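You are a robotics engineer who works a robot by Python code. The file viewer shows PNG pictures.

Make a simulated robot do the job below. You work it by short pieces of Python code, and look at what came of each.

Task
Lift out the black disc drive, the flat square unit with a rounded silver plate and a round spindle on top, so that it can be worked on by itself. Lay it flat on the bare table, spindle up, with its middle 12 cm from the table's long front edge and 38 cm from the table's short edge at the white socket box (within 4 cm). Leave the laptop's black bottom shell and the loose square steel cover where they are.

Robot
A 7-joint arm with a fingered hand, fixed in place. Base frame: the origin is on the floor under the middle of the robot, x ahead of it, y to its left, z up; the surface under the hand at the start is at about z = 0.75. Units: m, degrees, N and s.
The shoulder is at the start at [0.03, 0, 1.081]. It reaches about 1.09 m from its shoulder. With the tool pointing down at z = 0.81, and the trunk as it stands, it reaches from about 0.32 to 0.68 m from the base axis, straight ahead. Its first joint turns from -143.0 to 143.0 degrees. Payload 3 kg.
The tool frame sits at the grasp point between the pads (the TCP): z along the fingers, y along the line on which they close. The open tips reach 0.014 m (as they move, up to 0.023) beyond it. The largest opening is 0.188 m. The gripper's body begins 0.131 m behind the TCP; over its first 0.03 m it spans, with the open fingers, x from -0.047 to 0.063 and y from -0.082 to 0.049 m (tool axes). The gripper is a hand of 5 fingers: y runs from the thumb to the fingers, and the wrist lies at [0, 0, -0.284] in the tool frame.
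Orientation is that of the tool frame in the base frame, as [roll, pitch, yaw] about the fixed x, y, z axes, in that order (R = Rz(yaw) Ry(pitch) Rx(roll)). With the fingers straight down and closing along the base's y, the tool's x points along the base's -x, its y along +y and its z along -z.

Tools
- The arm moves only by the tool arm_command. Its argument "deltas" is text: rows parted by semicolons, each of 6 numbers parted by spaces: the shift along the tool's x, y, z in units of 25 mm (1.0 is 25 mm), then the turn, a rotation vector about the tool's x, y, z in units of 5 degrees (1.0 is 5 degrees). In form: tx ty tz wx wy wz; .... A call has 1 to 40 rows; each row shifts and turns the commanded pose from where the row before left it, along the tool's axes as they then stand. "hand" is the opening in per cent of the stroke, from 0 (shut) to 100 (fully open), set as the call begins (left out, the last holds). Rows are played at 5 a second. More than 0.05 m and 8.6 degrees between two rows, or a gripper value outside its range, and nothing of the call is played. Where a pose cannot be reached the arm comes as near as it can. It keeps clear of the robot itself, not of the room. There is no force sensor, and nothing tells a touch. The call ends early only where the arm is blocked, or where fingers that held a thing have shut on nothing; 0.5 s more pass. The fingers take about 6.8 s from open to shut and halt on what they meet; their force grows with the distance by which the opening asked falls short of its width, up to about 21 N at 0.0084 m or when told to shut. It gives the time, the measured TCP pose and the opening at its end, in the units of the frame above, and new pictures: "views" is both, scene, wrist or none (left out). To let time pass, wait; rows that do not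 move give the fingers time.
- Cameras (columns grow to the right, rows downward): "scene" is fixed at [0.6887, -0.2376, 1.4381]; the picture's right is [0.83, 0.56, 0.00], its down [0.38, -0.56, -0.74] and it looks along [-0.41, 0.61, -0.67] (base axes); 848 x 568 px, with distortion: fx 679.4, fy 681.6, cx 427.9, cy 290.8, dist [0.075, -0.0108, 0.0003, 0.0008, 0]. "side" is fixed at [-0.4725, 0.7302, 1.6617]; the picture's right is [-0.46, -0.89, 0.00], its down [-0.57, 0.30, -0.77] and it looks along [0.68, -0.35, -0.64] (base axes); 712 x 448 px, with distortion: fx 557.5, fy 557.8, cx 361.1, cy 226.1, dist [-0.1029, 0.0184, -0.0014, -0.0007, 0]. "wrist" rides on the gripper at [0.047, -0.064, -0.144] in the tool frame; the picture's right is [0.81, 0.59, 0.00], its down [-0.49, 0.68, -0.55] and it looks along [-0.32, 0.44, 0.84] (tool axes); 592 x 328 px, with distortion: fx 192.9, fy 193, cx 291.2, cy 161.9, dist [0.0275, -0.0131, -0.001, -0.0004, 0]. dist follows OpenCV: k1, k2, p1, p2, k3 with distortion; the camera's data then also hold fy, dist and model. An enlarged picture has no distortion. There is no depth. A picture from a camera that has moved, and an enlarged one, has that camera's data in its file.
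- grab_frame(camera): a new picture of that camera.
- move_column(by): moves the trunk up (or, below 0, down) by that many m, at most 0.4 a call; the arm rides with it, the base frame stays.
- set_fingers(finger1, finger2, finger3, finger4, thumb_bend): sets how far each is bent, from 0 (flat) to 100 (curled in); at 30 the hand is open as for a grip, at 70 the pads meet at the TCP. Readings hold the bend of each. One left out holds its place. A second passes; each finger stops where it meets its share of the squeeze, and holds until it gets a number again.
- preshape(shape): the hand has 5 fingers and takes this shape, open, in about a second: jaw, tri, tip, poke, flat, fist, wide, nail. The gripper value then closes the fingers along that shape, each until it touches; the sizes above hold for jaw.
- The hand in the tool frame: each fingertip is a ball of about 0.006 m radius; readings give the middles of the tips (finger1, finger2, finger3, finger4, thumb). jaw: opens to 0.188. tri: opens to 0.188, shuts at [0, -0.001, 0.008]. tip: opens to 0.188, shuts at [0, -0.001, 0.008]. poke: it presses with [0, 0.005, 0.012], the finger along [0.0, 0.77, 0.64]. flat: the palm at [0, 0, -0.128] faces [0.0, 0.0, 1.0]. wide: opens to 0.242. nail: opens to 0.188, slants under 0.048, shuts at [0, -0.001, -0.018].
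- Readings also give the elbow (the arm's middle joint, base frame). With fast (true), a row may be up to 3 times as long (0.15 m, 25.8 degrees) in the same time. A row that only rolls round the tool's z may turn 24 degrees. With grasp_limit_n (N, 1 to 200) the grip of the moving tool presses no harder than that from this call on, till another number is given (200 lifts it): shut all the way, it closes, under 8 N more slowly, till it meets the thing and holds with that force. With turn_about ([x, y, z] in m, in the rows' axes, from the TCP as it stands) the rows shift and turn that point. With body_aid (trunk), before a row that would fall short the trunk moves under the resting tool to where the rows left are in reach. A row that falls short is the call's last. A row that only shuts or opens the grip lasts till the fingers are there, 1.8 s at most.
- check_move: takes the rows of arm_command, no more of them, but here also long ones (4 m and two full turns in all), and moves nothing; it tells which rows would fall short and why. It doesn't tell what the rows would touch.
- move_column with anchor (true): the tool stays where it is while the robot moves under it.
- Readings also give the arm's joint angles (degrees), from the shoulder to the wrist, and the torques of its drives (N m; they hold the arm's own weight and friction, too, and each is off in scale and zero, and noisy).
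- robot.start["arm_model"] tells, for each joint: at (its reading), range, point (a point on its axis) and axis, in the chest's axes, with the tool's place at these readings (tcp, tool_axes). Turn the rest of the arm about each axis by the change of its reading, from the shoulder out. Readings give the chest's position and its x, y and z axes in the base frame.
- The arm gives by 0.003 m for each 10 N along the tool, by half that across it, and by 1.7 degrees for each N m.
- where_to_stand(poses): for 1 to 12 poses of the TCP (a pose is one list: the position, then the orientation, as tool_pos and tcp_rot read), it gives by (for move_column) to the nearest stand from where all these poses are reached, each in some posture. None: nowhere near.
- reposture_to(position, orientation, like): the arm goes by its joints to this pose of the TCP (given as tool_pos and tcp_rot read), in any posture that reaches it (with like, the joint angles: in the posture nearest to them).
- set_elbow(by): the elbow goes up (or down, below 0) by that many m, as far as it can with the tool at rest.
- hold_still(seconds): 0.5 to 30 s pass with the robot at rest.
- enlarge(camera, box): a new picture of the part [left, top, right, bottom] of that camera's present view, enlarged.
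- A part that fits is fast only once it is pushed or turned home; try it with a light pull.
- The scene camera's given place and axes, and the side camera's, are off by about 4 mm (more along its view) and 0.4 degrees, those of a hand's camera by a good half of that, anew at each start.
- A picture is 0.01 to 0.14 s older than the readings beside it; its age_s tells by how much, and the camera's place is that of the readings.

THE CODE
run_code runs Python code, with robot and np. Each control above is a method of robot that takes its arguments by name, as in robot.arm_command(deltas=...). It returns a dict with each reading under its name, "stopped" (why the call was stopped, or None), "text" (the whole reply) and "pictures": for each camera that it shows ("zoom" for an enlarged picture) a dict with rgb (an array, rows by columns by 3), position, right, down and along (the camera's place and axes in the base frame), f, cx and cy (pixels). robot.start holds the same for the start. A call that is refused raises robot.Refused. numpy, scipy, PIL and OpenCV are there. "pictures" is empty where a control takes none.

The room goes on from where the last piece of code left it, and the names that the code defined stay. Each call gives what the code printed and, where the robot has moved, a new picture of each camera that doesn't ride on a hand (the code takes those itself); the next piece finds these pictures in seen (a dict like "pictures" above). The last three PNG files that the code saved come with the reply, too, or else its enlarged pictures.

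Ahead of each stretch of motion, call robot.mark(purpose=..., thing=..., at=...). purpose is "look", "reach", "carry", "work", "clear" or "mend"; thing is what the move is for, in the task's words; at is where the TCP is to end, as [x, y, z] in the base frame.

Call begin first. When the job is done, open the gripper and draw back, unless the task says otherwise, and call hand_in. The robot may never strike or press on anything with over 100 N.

Request:
begin()

```text
The code runs in /workdir/runs/start0.
time: 0.0
tool_pos: [0.2038, 0.586, 0.9817]
tcp_rot: [-180.0, 0.0, -179.9]
finger_gap: 0.1877
shape: jaw
bend: [30.0, 30.0, 30.0, 30.0, 30.0]
fingertips: [[0.0949, -0.0313, 0.0087], [0.0591, 0.0809, 0.0087], [-0.0588, 0.0809, 0.0077], [-0.0951, -0.0308, 0.0073], [-0.0005, -0.1002, 0.0076]]
joint angles: [-57.9, 23.2, -10.6, 5.2, 7.2, 29.5, -12.5]
joint torques: [-1.06, -16.03, 0.15, -2.46, 0.06, 0.14, 0.0]
elbow: [0.1627, 0.3889, 1.3533]
trunk travel left (down, up): [-0.189, 0.301]
chest position: [-0.0003, 0.0007, 1.1656]
chest axes: [[1.0, 0.0004, 0.0], [-0.0004, 1.0, 0.0], [0.0, 0.0, 1.0]]
at 0 s; pictures: scene, side
```

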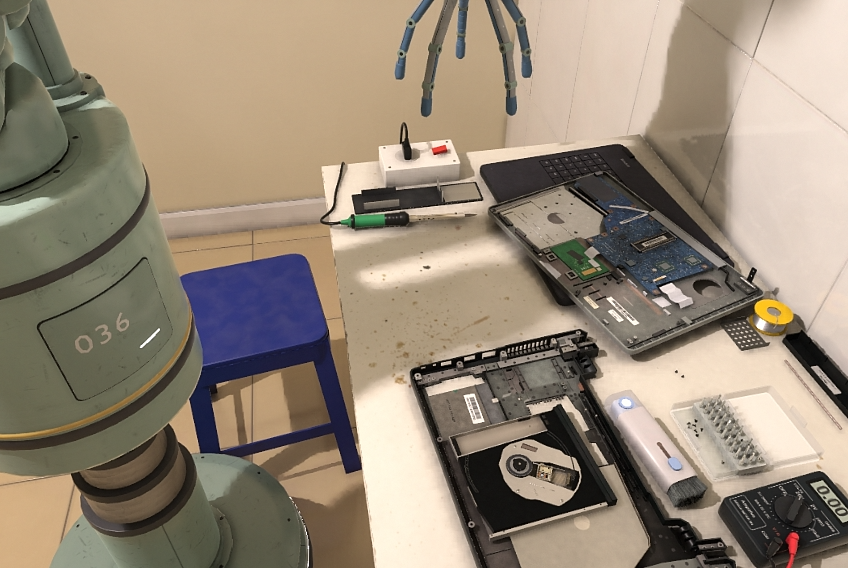

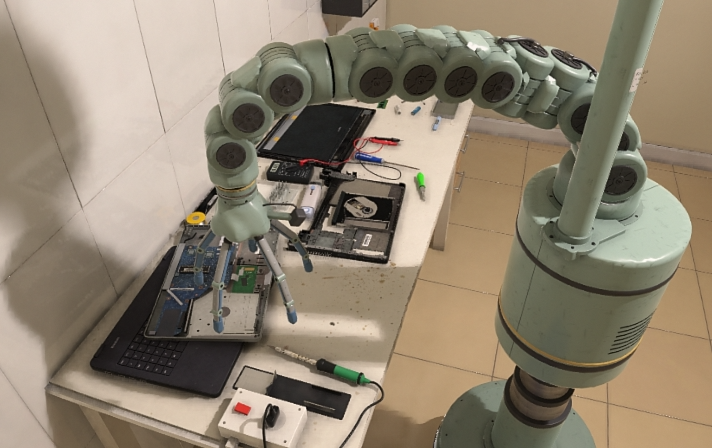

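```python
from PIL import Image
import cv2
print(robot.start.keys())
print(robot.start["arm_model"])
for k,v in robot.start['pictures'].items():
    print(k,{a:b for a,b in v.items() if a!='rgb'})
z1=robot.enlarge(camera='scene',box=[420,370,680,568])
print({a:b for a,b in z1['pictures']['zoom'].items() if a!='rgb'}, z1['pictures']['zoom']['rgb'].shape)
z2=robot.enlarge(camera='side',box=[300,165,420,265])
w=robot.grab_frame(camera='wrist')
Image.fromarray(z1['pictures']['zoom']['rgb']).save('z1.png')
Image.fromarray(z2['pictures']['zoom']['rgb']).save('z2.png')
Image.fromarray(w['pictures']['wrist']['rgb']).resize((1184,656),Image.LANCZOS).save('w.png')
```

```text
dict_keys(['stopped', 'text', 'time', 'tool_pos', 'tcp_rot', 'finger_gap', 'shape', 'bend', 'fingertips', 'joint angles', 'joint torques', 'elbow', 'trunk travel left (down, up)', 'chest position', 'chest axes', 'pictures', 'arm_model'])
{'at': [-57.88, 23.17, -10.55, 5.2, 7.25, 29.48, -12.47], 'range': [[-141.0, 141.0], [-24.0, 37.0], [-36.0, 36.0], [-17.0, 37.0], [-164.0, 164.0], [-39.0, 39.0], [-172.0, 172.0]], 'point': [[0.03, 0.0, -0.085], [0.066, 0.0573, 0.0976], [0.1165, 0.1586, 0.1396], [0.1607, 0.3909, 0.187], [0.1738, 0.4501, 0.1853], [0.2035, 0.5849, 0.0997], [0.2035, 0.5849, 0.0397]], 'axis': [[0.0, 0.0, -1.0], [-2.5407, 1.5953, 0.0], [0.3723, 0.5929, -1.8735], [-3.8778, 0.8415, -0.5043], [0.2154, 0.9761, -0.0276], [-2.9295, 0.6465, 0.0001], [-0.0001, -0.0003, -1.0]], 'slides': [False, False, False, False, False, False, False], 'tcp': [0.2035, 0.5848, -0.1841], 'tool_axes': [[-1.0, -0.0004, 0.0001], [-0.0004, 1.0, -0.0003], [-0.0001, -0.0003, -1.0]]}
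scene {'position': array([ 0.6887, -0.2376,  1.4381]), 'right': array([0.827 , 0.5622, 0.    ]), 'down': array([ 0.3793, -0.5579, -0.7382]), 'along': array([-0.415 ,  0.6105, -0.6746]), 'f': 679.4, 'cx': 427.9, 'cy': 290.8, 'fy': 681.6, 'dist': array([ 0.075 , -0.0108,  0.0003,  0.0008,  0.    ]), 'model': 'radial', 'age_s': 0.086}
wrist {'position': array([0.1573, 0.5201, 1.1254]), 'right': array([-0.8092,  0.5875, -0.0009]), 'down': array([0.4921, 0.6787, 0.5451]), 'along': array([ 0.3209,  0.4406, -0.8384]), 'f': 192.9, 'cx': 291.2, 'cy': 161.9, 'fy': 193.0, 'dist': array([ 0.0275, -0.0131, -0.001 , -0.0004,  0.    ]), 'model': 'radial', 'age_s': 0.044}
side {'position': array([-0.4725,  0.7302,  1.6617]), 'right': array([-0.4617, -0.887 ,  0.    ]), 'down': array([-0.5701,  0.2968, -0.7661]), 'along': array([ 0.6795, -0.3537, -0.6428]), 'f': 557.5, 'cx': 361.1, 'cy': 226.1, 'fy': 557.8, 'dist': array([-0.1029,  0.0184, -0.0014, -0.0007,  0.    ]), 'model': 'radial', 'age_s': 0.076}
{'position': array([ 0.6887, -0.2376,  1.4381]), 'right': array([0.827 , 0.5622, 0.    ]), 'down': array([ 0.3793, -0.5579, -0.7382]), 'along': array([-0.415 ,  0.6105, -0.6746]), 'f': 1992.6, 'cx': 70.1, 'cy': -228.9, 'age_s': 0.086} (572, 848, 3)
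at 0 s; pictures: z1.png, z2.png, w.png
```

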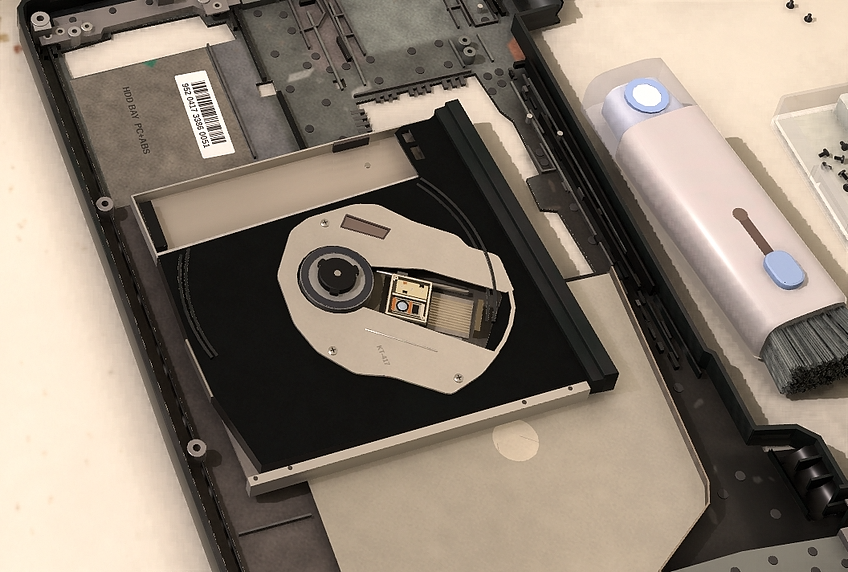

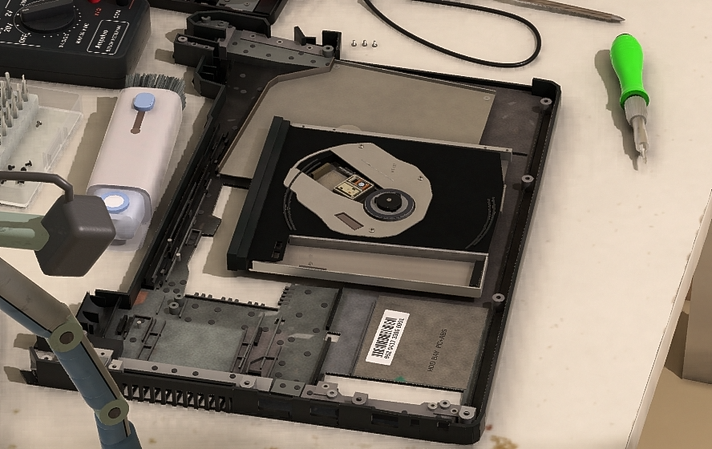

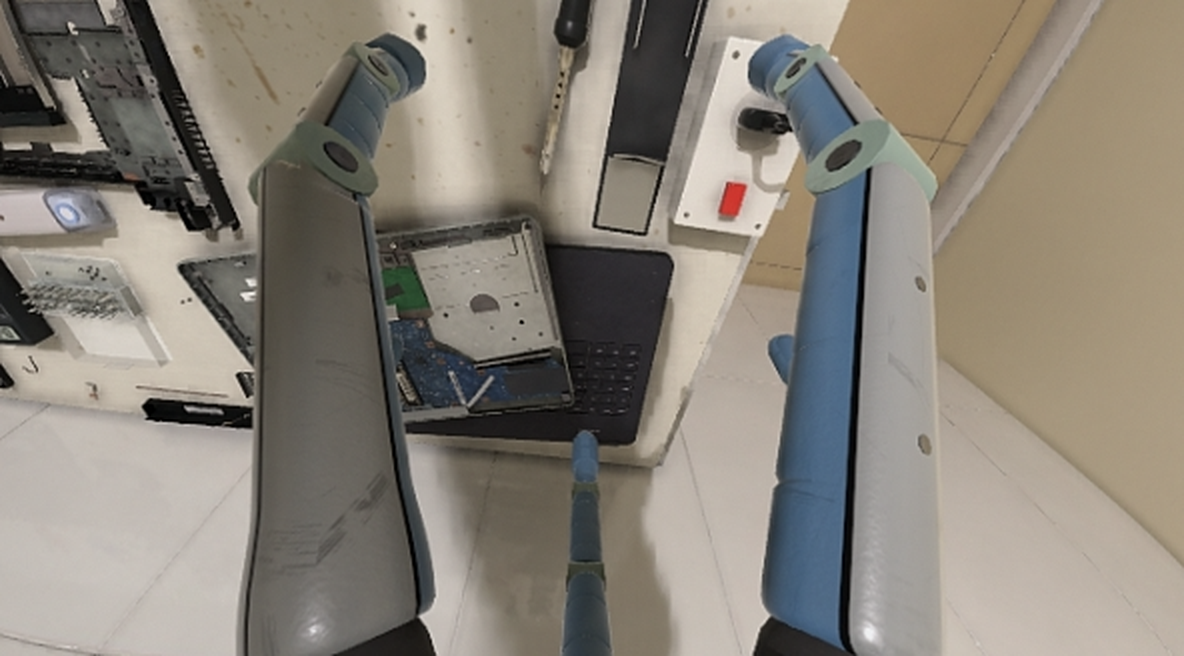

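```python
def ray(cam,u,v):
    if 'dist' in cam and cam.get('dist') is not None:
        K=np.array([[cam['f'],0,cam['cx']],[0,cam.get('fy',cam['f']),cam['cy']],[0,0,1]])
        p=cv2.undistortPoints(np.array([[[u,v]]],float),K,np.array(cam['dist'],float))[0,0]
    else:
        p=[(u-cam['cx'])/cam['f'],(v-cam['cy'])/cam.get('fy',cam['f'])]
    d=p[0]*cam['right']+p[1]*cam['down']+cam['along']
    return np.array(cam['position']),d/np.linalg.norm(d)
def onz(cam,u,v,z):
    o,d=ray(cam,u,v); return o+d*(z-o[2])/d[2]
def tri(*obs):
    A=np.zeros((3,3));b=np.zeros(3);R=[]
    for c,u,v in obs:
        o,d=ray(c,u,v);M=np.eye(3)-np.outer(d,d);A+=M;b+=M@o;R.append((o,M))
    p=np.linalg.solve(A,b)
    return p,[round(float(np.linalg.norm(M@(p-o))),4) for o,M in R]
def proj(cam,P):
    P=np.atleast_2d(P)-cam['position']
    X=np.stack([P@cam['right'],P@cam['down'],P@cam['along']],1)
    K=np.array([[cam['f'],0,cam['cx']],[0,cam.get('fy',cam['f']),cam['cy']],[0,0,1]])
    d=np.array(cam['dist'],float) if cam.get('dist') is not None else np.zeros(5)
    return cv2.projectPoints(X.reshape(-1,1,3),np.zeros(3),np.zeros(3),K,d)[0].reshape(-1,2)
def zoom(c,box):
    return robot.enlarge(camera=c,box=box)['pictures']['zoom']
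def save(p,n,s=1):
    im=Image.fromarray(p['rgb'] if isinstance(p,dict) else p)
    if s!=1: im=im.resize((int(im.width*s),int(im.height*s)),Image.LANCZOS)
    im.save(n)
np.set_printoptions(precision=4,suppress=True)
S0=robot.start['pictures']
A=zoom('scene',[435,395,635,550]); B=zoom('side',[330,180,395,225])
save(A,'a.png',1.5); save(B,'b.png',2)
print(A['rgb'].shape,B['rgb'].shape, A['f'],B['f'])
```

```text
(572, 848, 3) (449, 712, 3) 2544.9 5567.7
at 0 s; pictures: a.png, b.png
```

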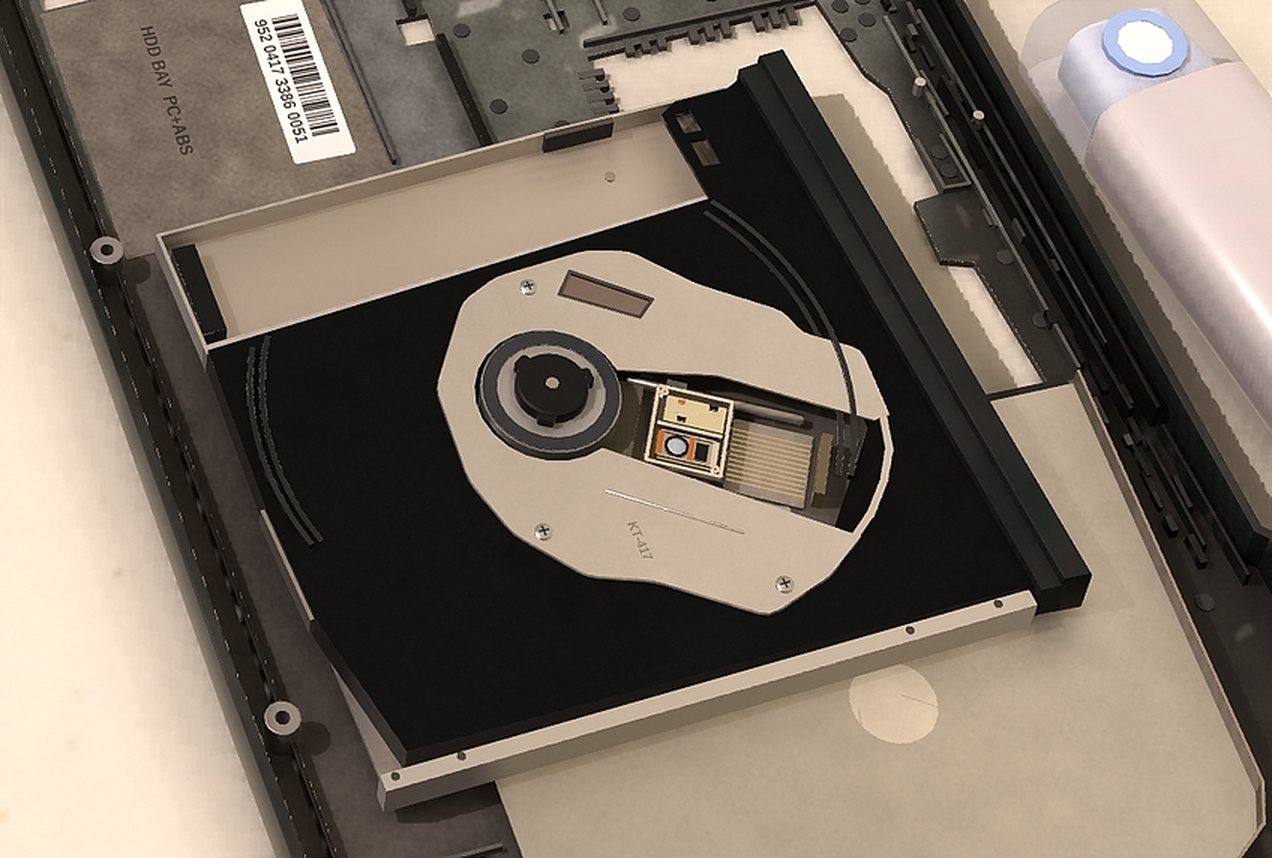

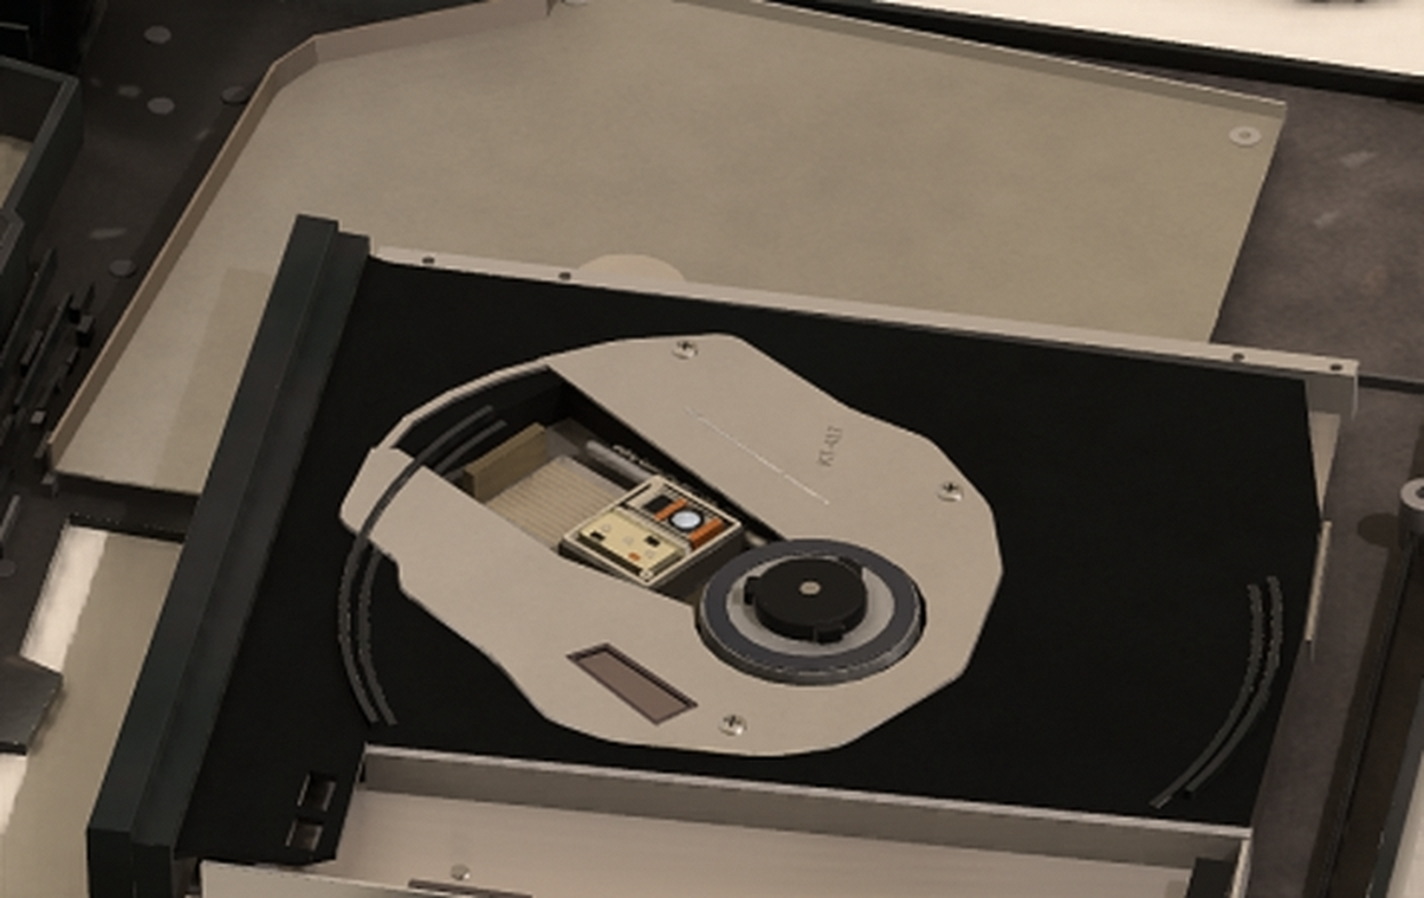

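```python
C=zoom('side',[326,188,402,236]); save(C,'c.png',2)
def a(u,v): return (A,(u+.5)/1.5-.5,(v+.5)/1.5-.5)
def b(u,v): return (B,(u+.5)/2-.5,(v+.5)/2-.5)
def c(u,v): return (C,(u+.5)/2-.5,(v+.5)/2-.5)
F={'spindle':((552,382),(809,588)),'screw1':((528,287),(732,723)),'screw2':((543,532),(950,490)),'screw3':((784,583),(684,348)),
'hole1':((395,776),(1336,367)),'hole2':((461,756),(1238,356)),'hole3':((910,630),(565,275)),'hole4':((998,603),(428,260)),'lens':((677,446),(686,520)),'dot':((610,177),(460,872)),
'bez_near_top':((1090,574),(299,214)),'bez_far_top':((781,50),(87,829)),'cover_corner':((1073,383),(55,470))}
for k,(p,q) in F.items(): print(k,*tri(a(*p),b(*q)))
```

```text
spindle [0.5262 0.1906 0.7649] [0.0015, 0.0015]
screw1 [0.51   0.2104 0.7615] [0.0014, 0.0014]
screw2 [0.5406 0.1616 0.7608] [0.0017, 0.0017]
screw3 [0.5851 0.1784 0.7603] [0.0013, 0.0013]
hole1 [0.5423 0.1013 0.7588] [0.0021, 0.0021]
hole2 [0.5505 0.1119 0.7588] [0.002, 0.002]
hole3 [0.6096 0.184  0.7583] [0.0011, 0.0011]
hole4 [0.6214 0.1991 0.7583] [0.001, 0.001]
lens [0.553  0.1949 0.7592] [0.0012, 0.0012]
dot [0.5086 0.2507 0.7533] [0.001, 0.001]
bez_near_top [0.6341 0.2124 0.7623] [0.0008, 0.0008]
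bez_far_top [0.5265 0.2947 0.7641] [0.0008, 0.0008]
cover_corner [0.6124 0.26   0.7504] [0.0004, 0.0004]
at 0 s; pictures: c.png
```

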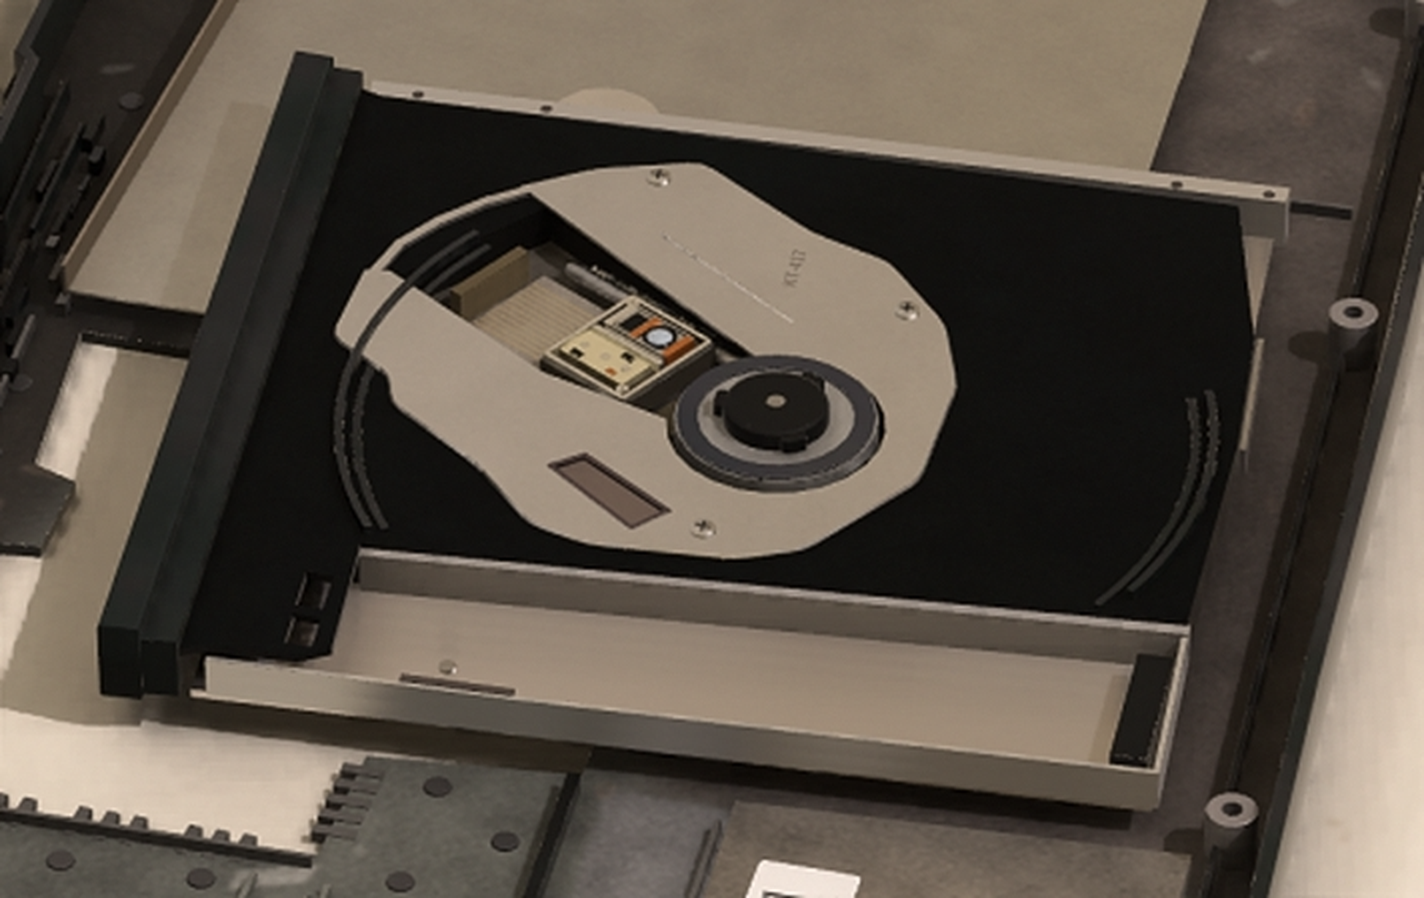

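```python
F={'far_back_top':((158,234),(1163,771)),'near_back_top':((385,791),(1290,188)),'mid_back':((207,349),(1188,628)),'boss1':((106,249),(1232,809)),'boss2':((283,717),(1353,313)),
'bez_far_top':((781,50),(98,626)),'bez_near_top':((1090,574),(297,52)),'notch':((710,199),(358,548)),'spindle':((552,382),(775,401)),'label':((356,152),(762,860))}
P={}
for k,(p,q) in F.items():
    P[k],e=tri(a(*p),c(*q)); print(k,P[k],e)
T1=zoom('scene',[300,110,520,260]); T2=zoom('side',[200,330,420,448]); T3=zoom('scene',[300,220,600,420])
save(T1,'t1.png',1.5);save(T2,'t2.png',2);save(T3,'t3.png',1.5)
```

```text
far_back_top [0.4377 0.1788 0.7599] [0.0014, 0.0014]
near_back_top [0.5422 0.0977 0.7586] [0.0021, 0.0021]
mid_back [0.462  0.1607 0.7598] [0.0018, 0.0018]
boss1 [0.4296 0.172  0.7564] [0.002, 0.002]
boss2 [0.5173 0.1017 0.7546] [0.0021, 0.0021]
bez_far_top [0.5265 0.2946 0.7642] [0.0008, 0.0008]
bez_near_top [0.6341 0.2125 0.7622] [0.0007, 0.0007]
notch [0.5307 0.2534 0.7592] [0.001, 0.001]
spindle [0.5262 0.1905 0.765 ] [0.0014, 0.0014]
label [0.4578 0.2287 0.7485] [0.0014, 0.0014]
at 0 s; pictures: t1.png, t2.png, t3.png
```

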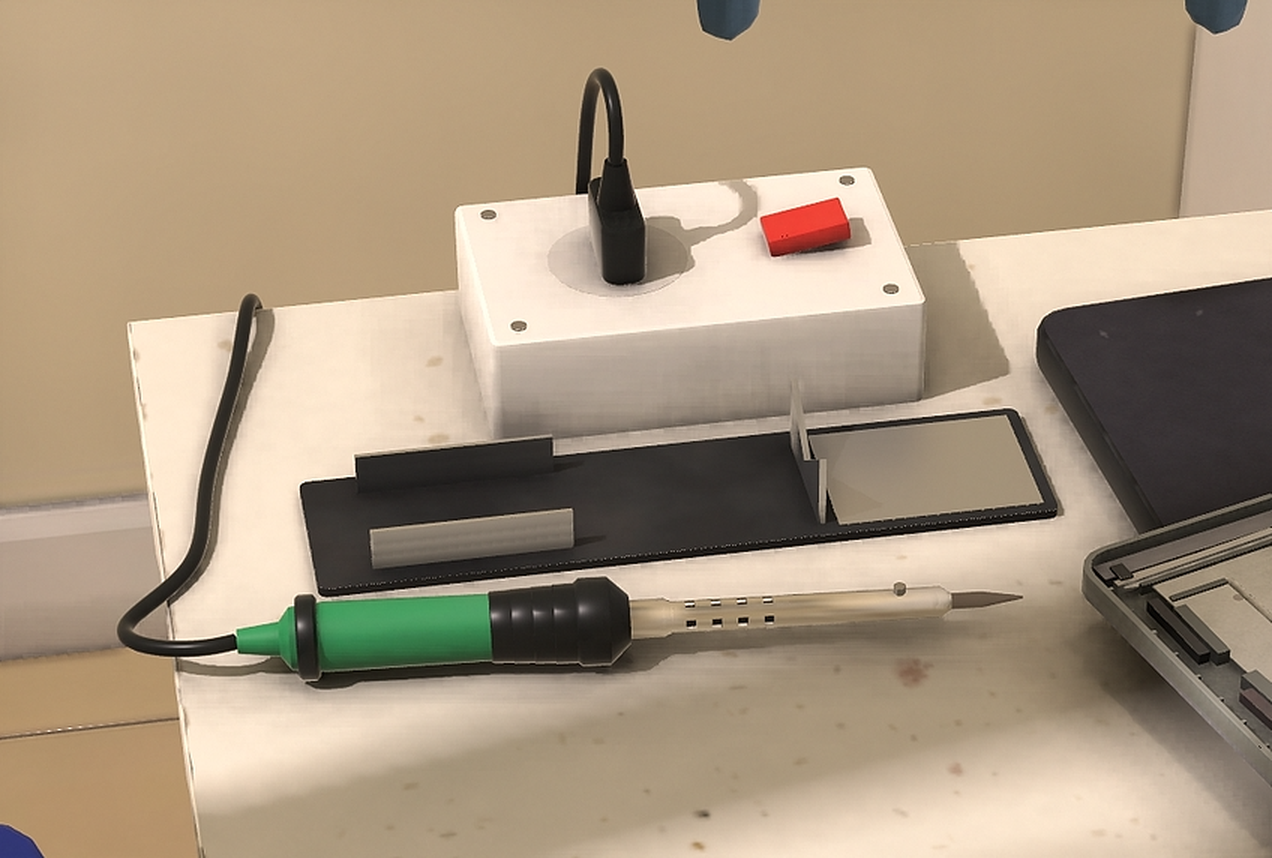

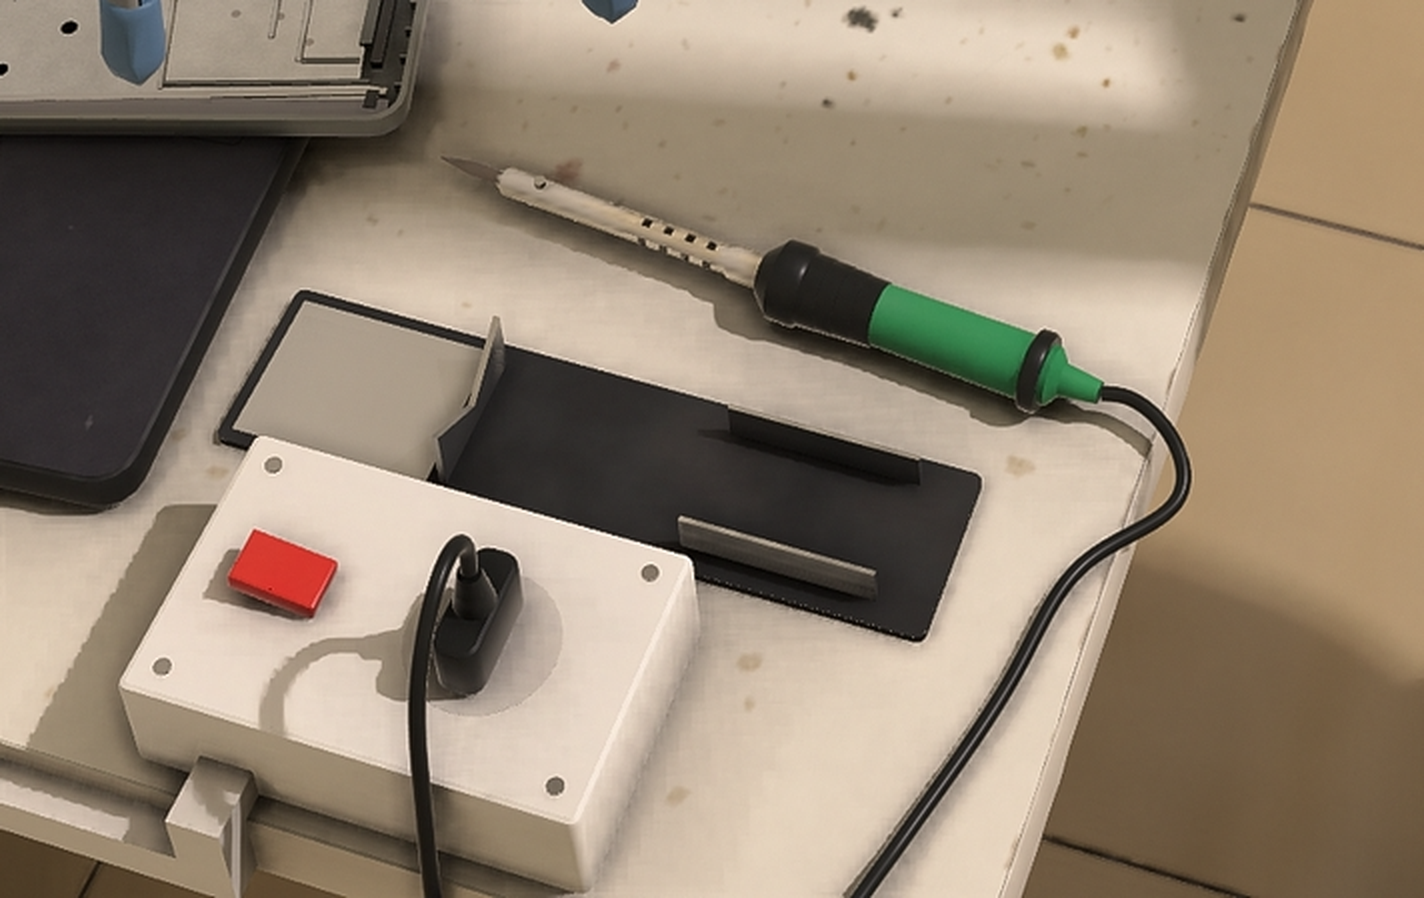

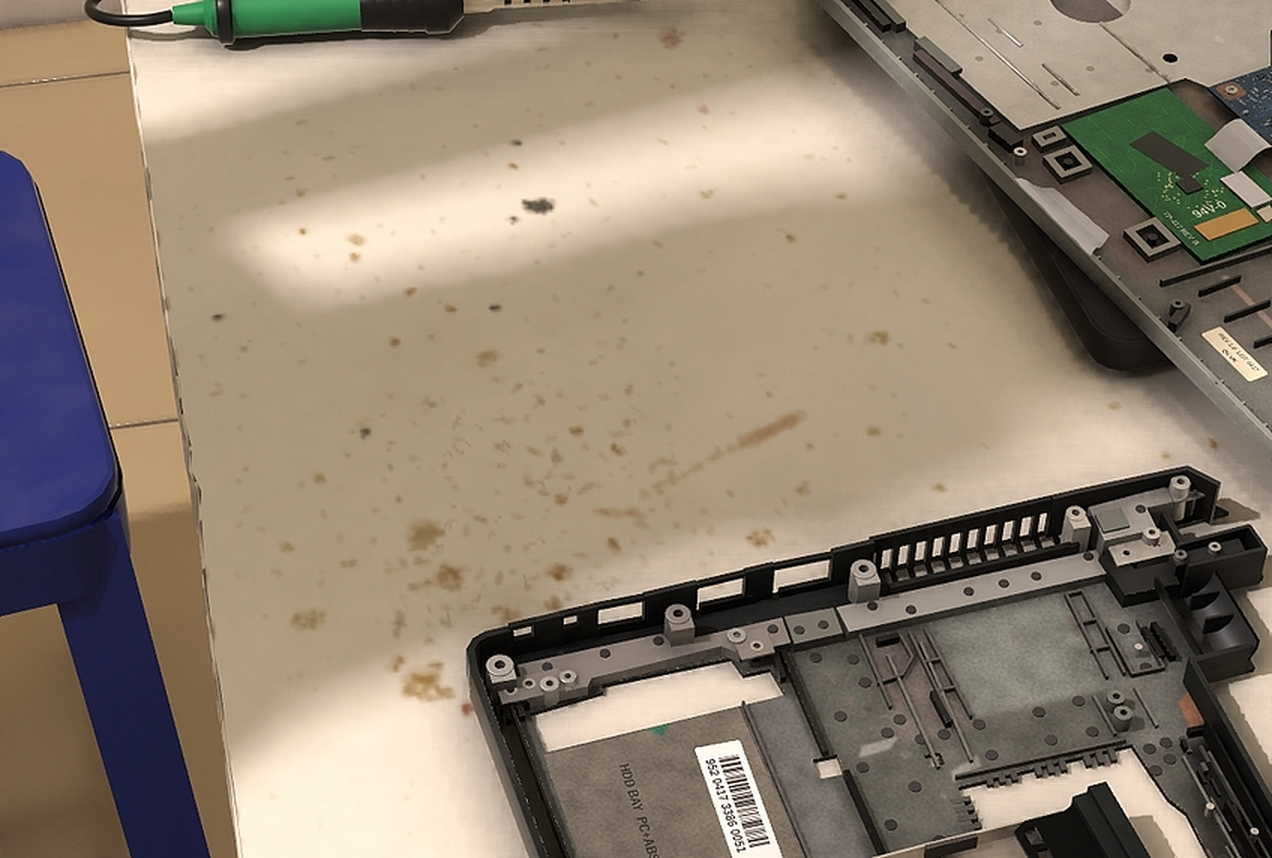

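```python
def sc(cam,s): return lambda u,v:(cam,(u+.5)/s-.5,(v+.5)/s-.5)
t1=sc(T1,1.5);t2=sc(T2,2);t3=sc(T3,1.5)
W0=w['pictures']['wrist']; w0=sc(W0,2)
for n,obs in {'blackspot':(t3(538,206),t2(860,17)),'small':(t3(516,143),t2(827,103)),'edge spot':(t3(218,317),t2(1240,17)),'yel':(t1(435,360),t2(677,795)),'yel2':(t3(356,239),t2(1061,50)),
  'boxscrew':(t1(890,289),t2(273,465)),'boxscrew_w':(t1(890,289),t2(273,465),w0(686,215)),'blackspot_w':(t3(538,206),t2(860,17),w0(421,32))}.items():
    print(n,*tri(*obs))
for zt in (0.745,0.75):
    corner=onz(*t1(128,323),zt)
    fe=[onz(*t1(201,857),zt),onz(*t3(238,857),zt),onz(S0['scene'],374,566,zt)]
    se=[onz(*t1(455,290),zt),onz(*t1(1270,210),zt),onz(S0['scene'],640,134,zt)]
    print(corner)
    for p in fe+se:
        d=p-corner; print(p,np.degrees(np.arctan2(d[1],d[0])),np.linalg.norm(d))
    print('side',onz(*t2(1005,897),zt),onz(*t2(1297,0),zt), onz(*t2(0,752),zt))
```

```text
blackspot [0.2343 0.4299 0.7504] [0.0015, 0.0015]
small [0.2068 0.455  0.7505] [0.0012, 0.0012]
edge spot [0.1757 0.3173 0.7504] [0.002, 0.002]
yel [0.0084 0.5918 0.7537] [0.0008, 0.0008]
yel2 [0.1907 0.3772 0.7509] [0.0016, 0.0016]
boxscrew [0.1348 0.6605 0.7883] [0.0001, 0.0001]
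boxscrew_w [0.1396 0.6592 0.7873] [0.0044, 0.0035, 0.0064]
blackspot_w [0.2383 0.4283 0.7514] [0.004, 0.0035, 0.0056]
[-0.0971  0.5626  0.745 ]
[0.0987 0.3662 0.745 ] -45.08752340513671 0.2773661517574415
[0.3231 0.1405 0.745 ] -45.127568542212586 0.5956356555758051
[0.4536 0.0083 0.745 ] -45.18470564688268 0.7813736035766523
[-0.0209  0.6389  0.745 ] 45.01030368279262 0.10782911204588708
[0.1778 0.8356 0.745 ] 44.800007372821476 0.3874045757429703
[0.352  1.0087 0.745 ] 44.801232715098116 0.6329958292209741
side [-0.0538  0.5242  0.745 ] [0.1785 0.2956 0.745 ] [0.1121 0.7529 0.745 ]
[-0.0914  0.5569  0.75  ]
[0.103  0.3619 0.75  ] -45.087523405136714 0.2753652417029223
[0.3258 0.1378 0.75  ] -45.12756854221259 0.5913387600659522
[0.4553 0.0066 0.75  ] -45.1847056468827 0.7757368007806875
[-0.0157  0.6326  0.75  ] 45.01030368279261 0.10705123647204569
[0.1815 0.8279 0.75  ] 44.80000737282145 0.3846098522128666
[0.3545 0.9997 0.75  ] 44.8012327150981 0.6284294186797751
side [-0.056   0.5253  0.75  ] [0.175  0.2979 0.75  ] [0.109  0.7528 0.75  ]
at 0 s; pictures: none, as the robot has not moved
```

```python
D1=zoom('scene',[480,470,625,565]); D2=zoom('scene',[385,25,545,130]); D3=zoom('side',[285,205,425,295])
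save(D1,'d1.png',1.5);save(D2,'d2.png',1.5);save(D3,'d3.png',2)
```

```text
at 0 s; pictures: d1.png, d2.png, d3.png
```

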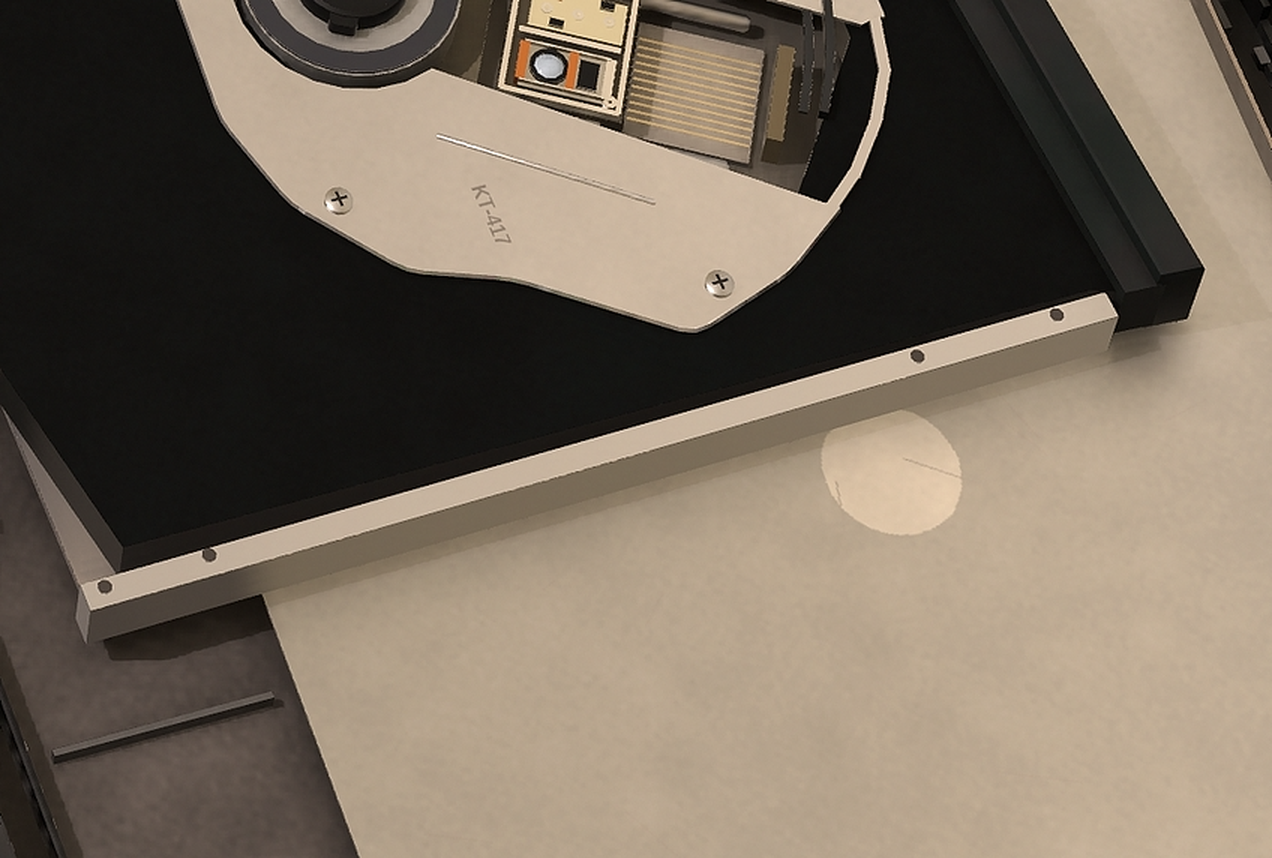

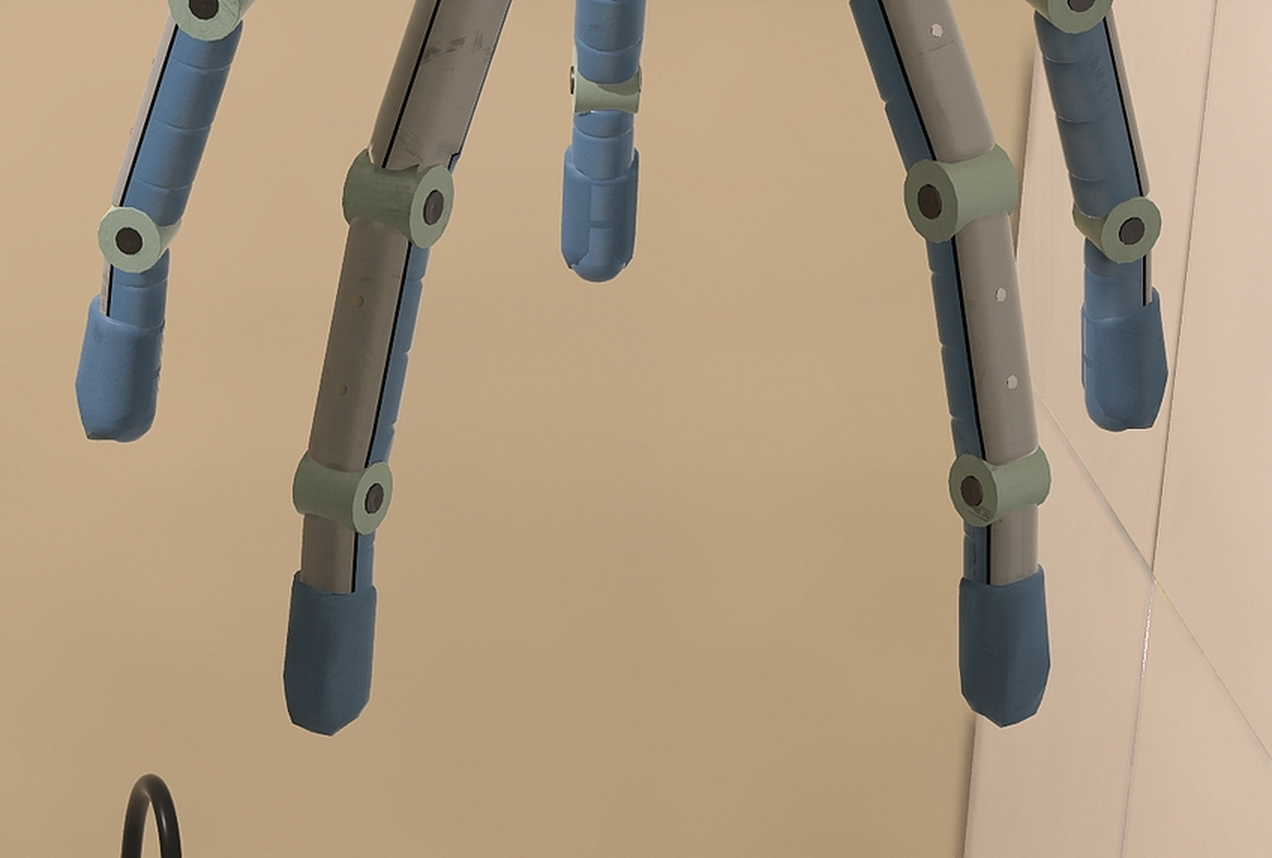

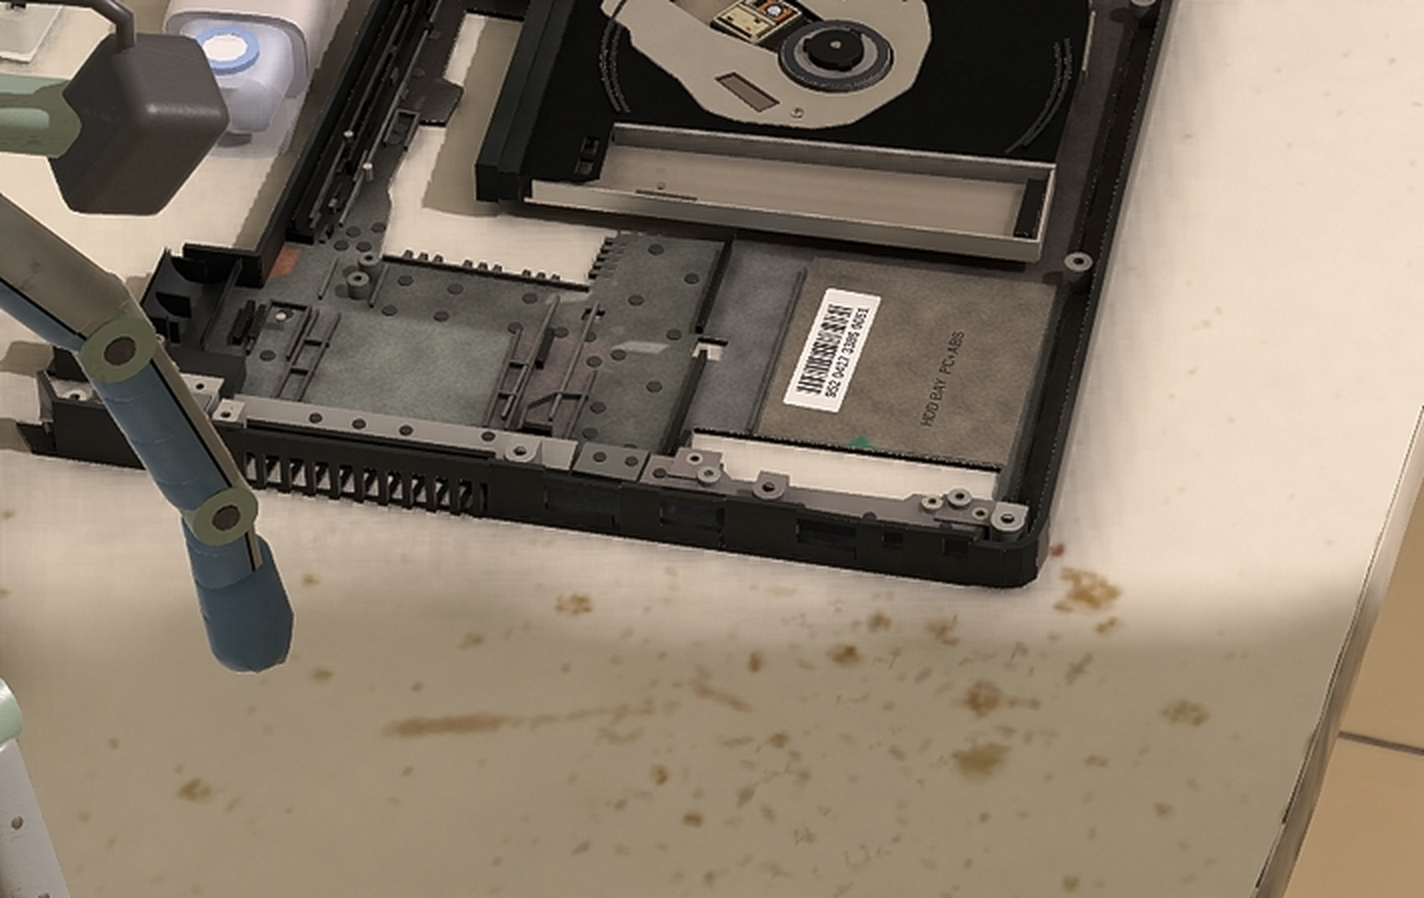

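```python
from scipy.spatial.transform import Rotation as Rot
def Rm(r): return Rot.from_euler('xyz',r['tcp_rot'],degrees=True).as_matrix()
def tips(r): return np.array(r['tool_pos'])+np.array(r['fingertips'])@Rm(r).T
def overlay(cam,pts,name,s=1.5,rad=0.006):
    im=np.array(Image.fromarray(cam['rgb']).resize((int(cam['rgb'].shape[1]*s),int(cam['rgb'].shape[0]*s)),Image.LANCZOS))
    for p in pts:
        uv=(proj(cam,p)[0]+.5)*s-.5; rr=rad*cam['f']/((p-cam['position'])@cam['along'])*s
        cv2.circle(im,(int(round(uv[0])),int(round(uv[1]))),int(round(rr)),(255,0,0),1); cv2.circle(im,(int(round(uv[0])),int(round(uv[1]))),1,(255,0,0),-1)
        print(name,uv.round(1),round(rr,1))
    Image.fromarray(im).save(name)
r0=robot.start
print(tips(r0))
D4=zoom('side',[175,225,330,345])
overlay(D2,tips(r0),'o1.png');overlay(D4,tips(r0),'o2.png',2)
```

```text
[[0.109  0.5545 0.973 ]
 [0.1446 0.6668 0.973 ]
 [0.2625 0.667  0.974 ]
 [0.299  0.5554 0.9744]
 [0.2045 0.4858 0.9741]]
o1.png [163.7 446.8] 31.4
o1.png [633.1 284.4] 29.9
o1.png [1155.7  426.2] 31.3
o1.png [1042.   708.8] 34.0
o1.png [377.7 722.5] 34.1
o2.png [1009.3  664.8] 27.3
o2.png [462.4 736.6] 27.8
o2.png [317.3 387.7] 25.5
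o2.png [720.2 147.7] 23.9
o2.png [1125.2  292. ] 24.9
at 0 s; pictures: o1.png, o2.png
```

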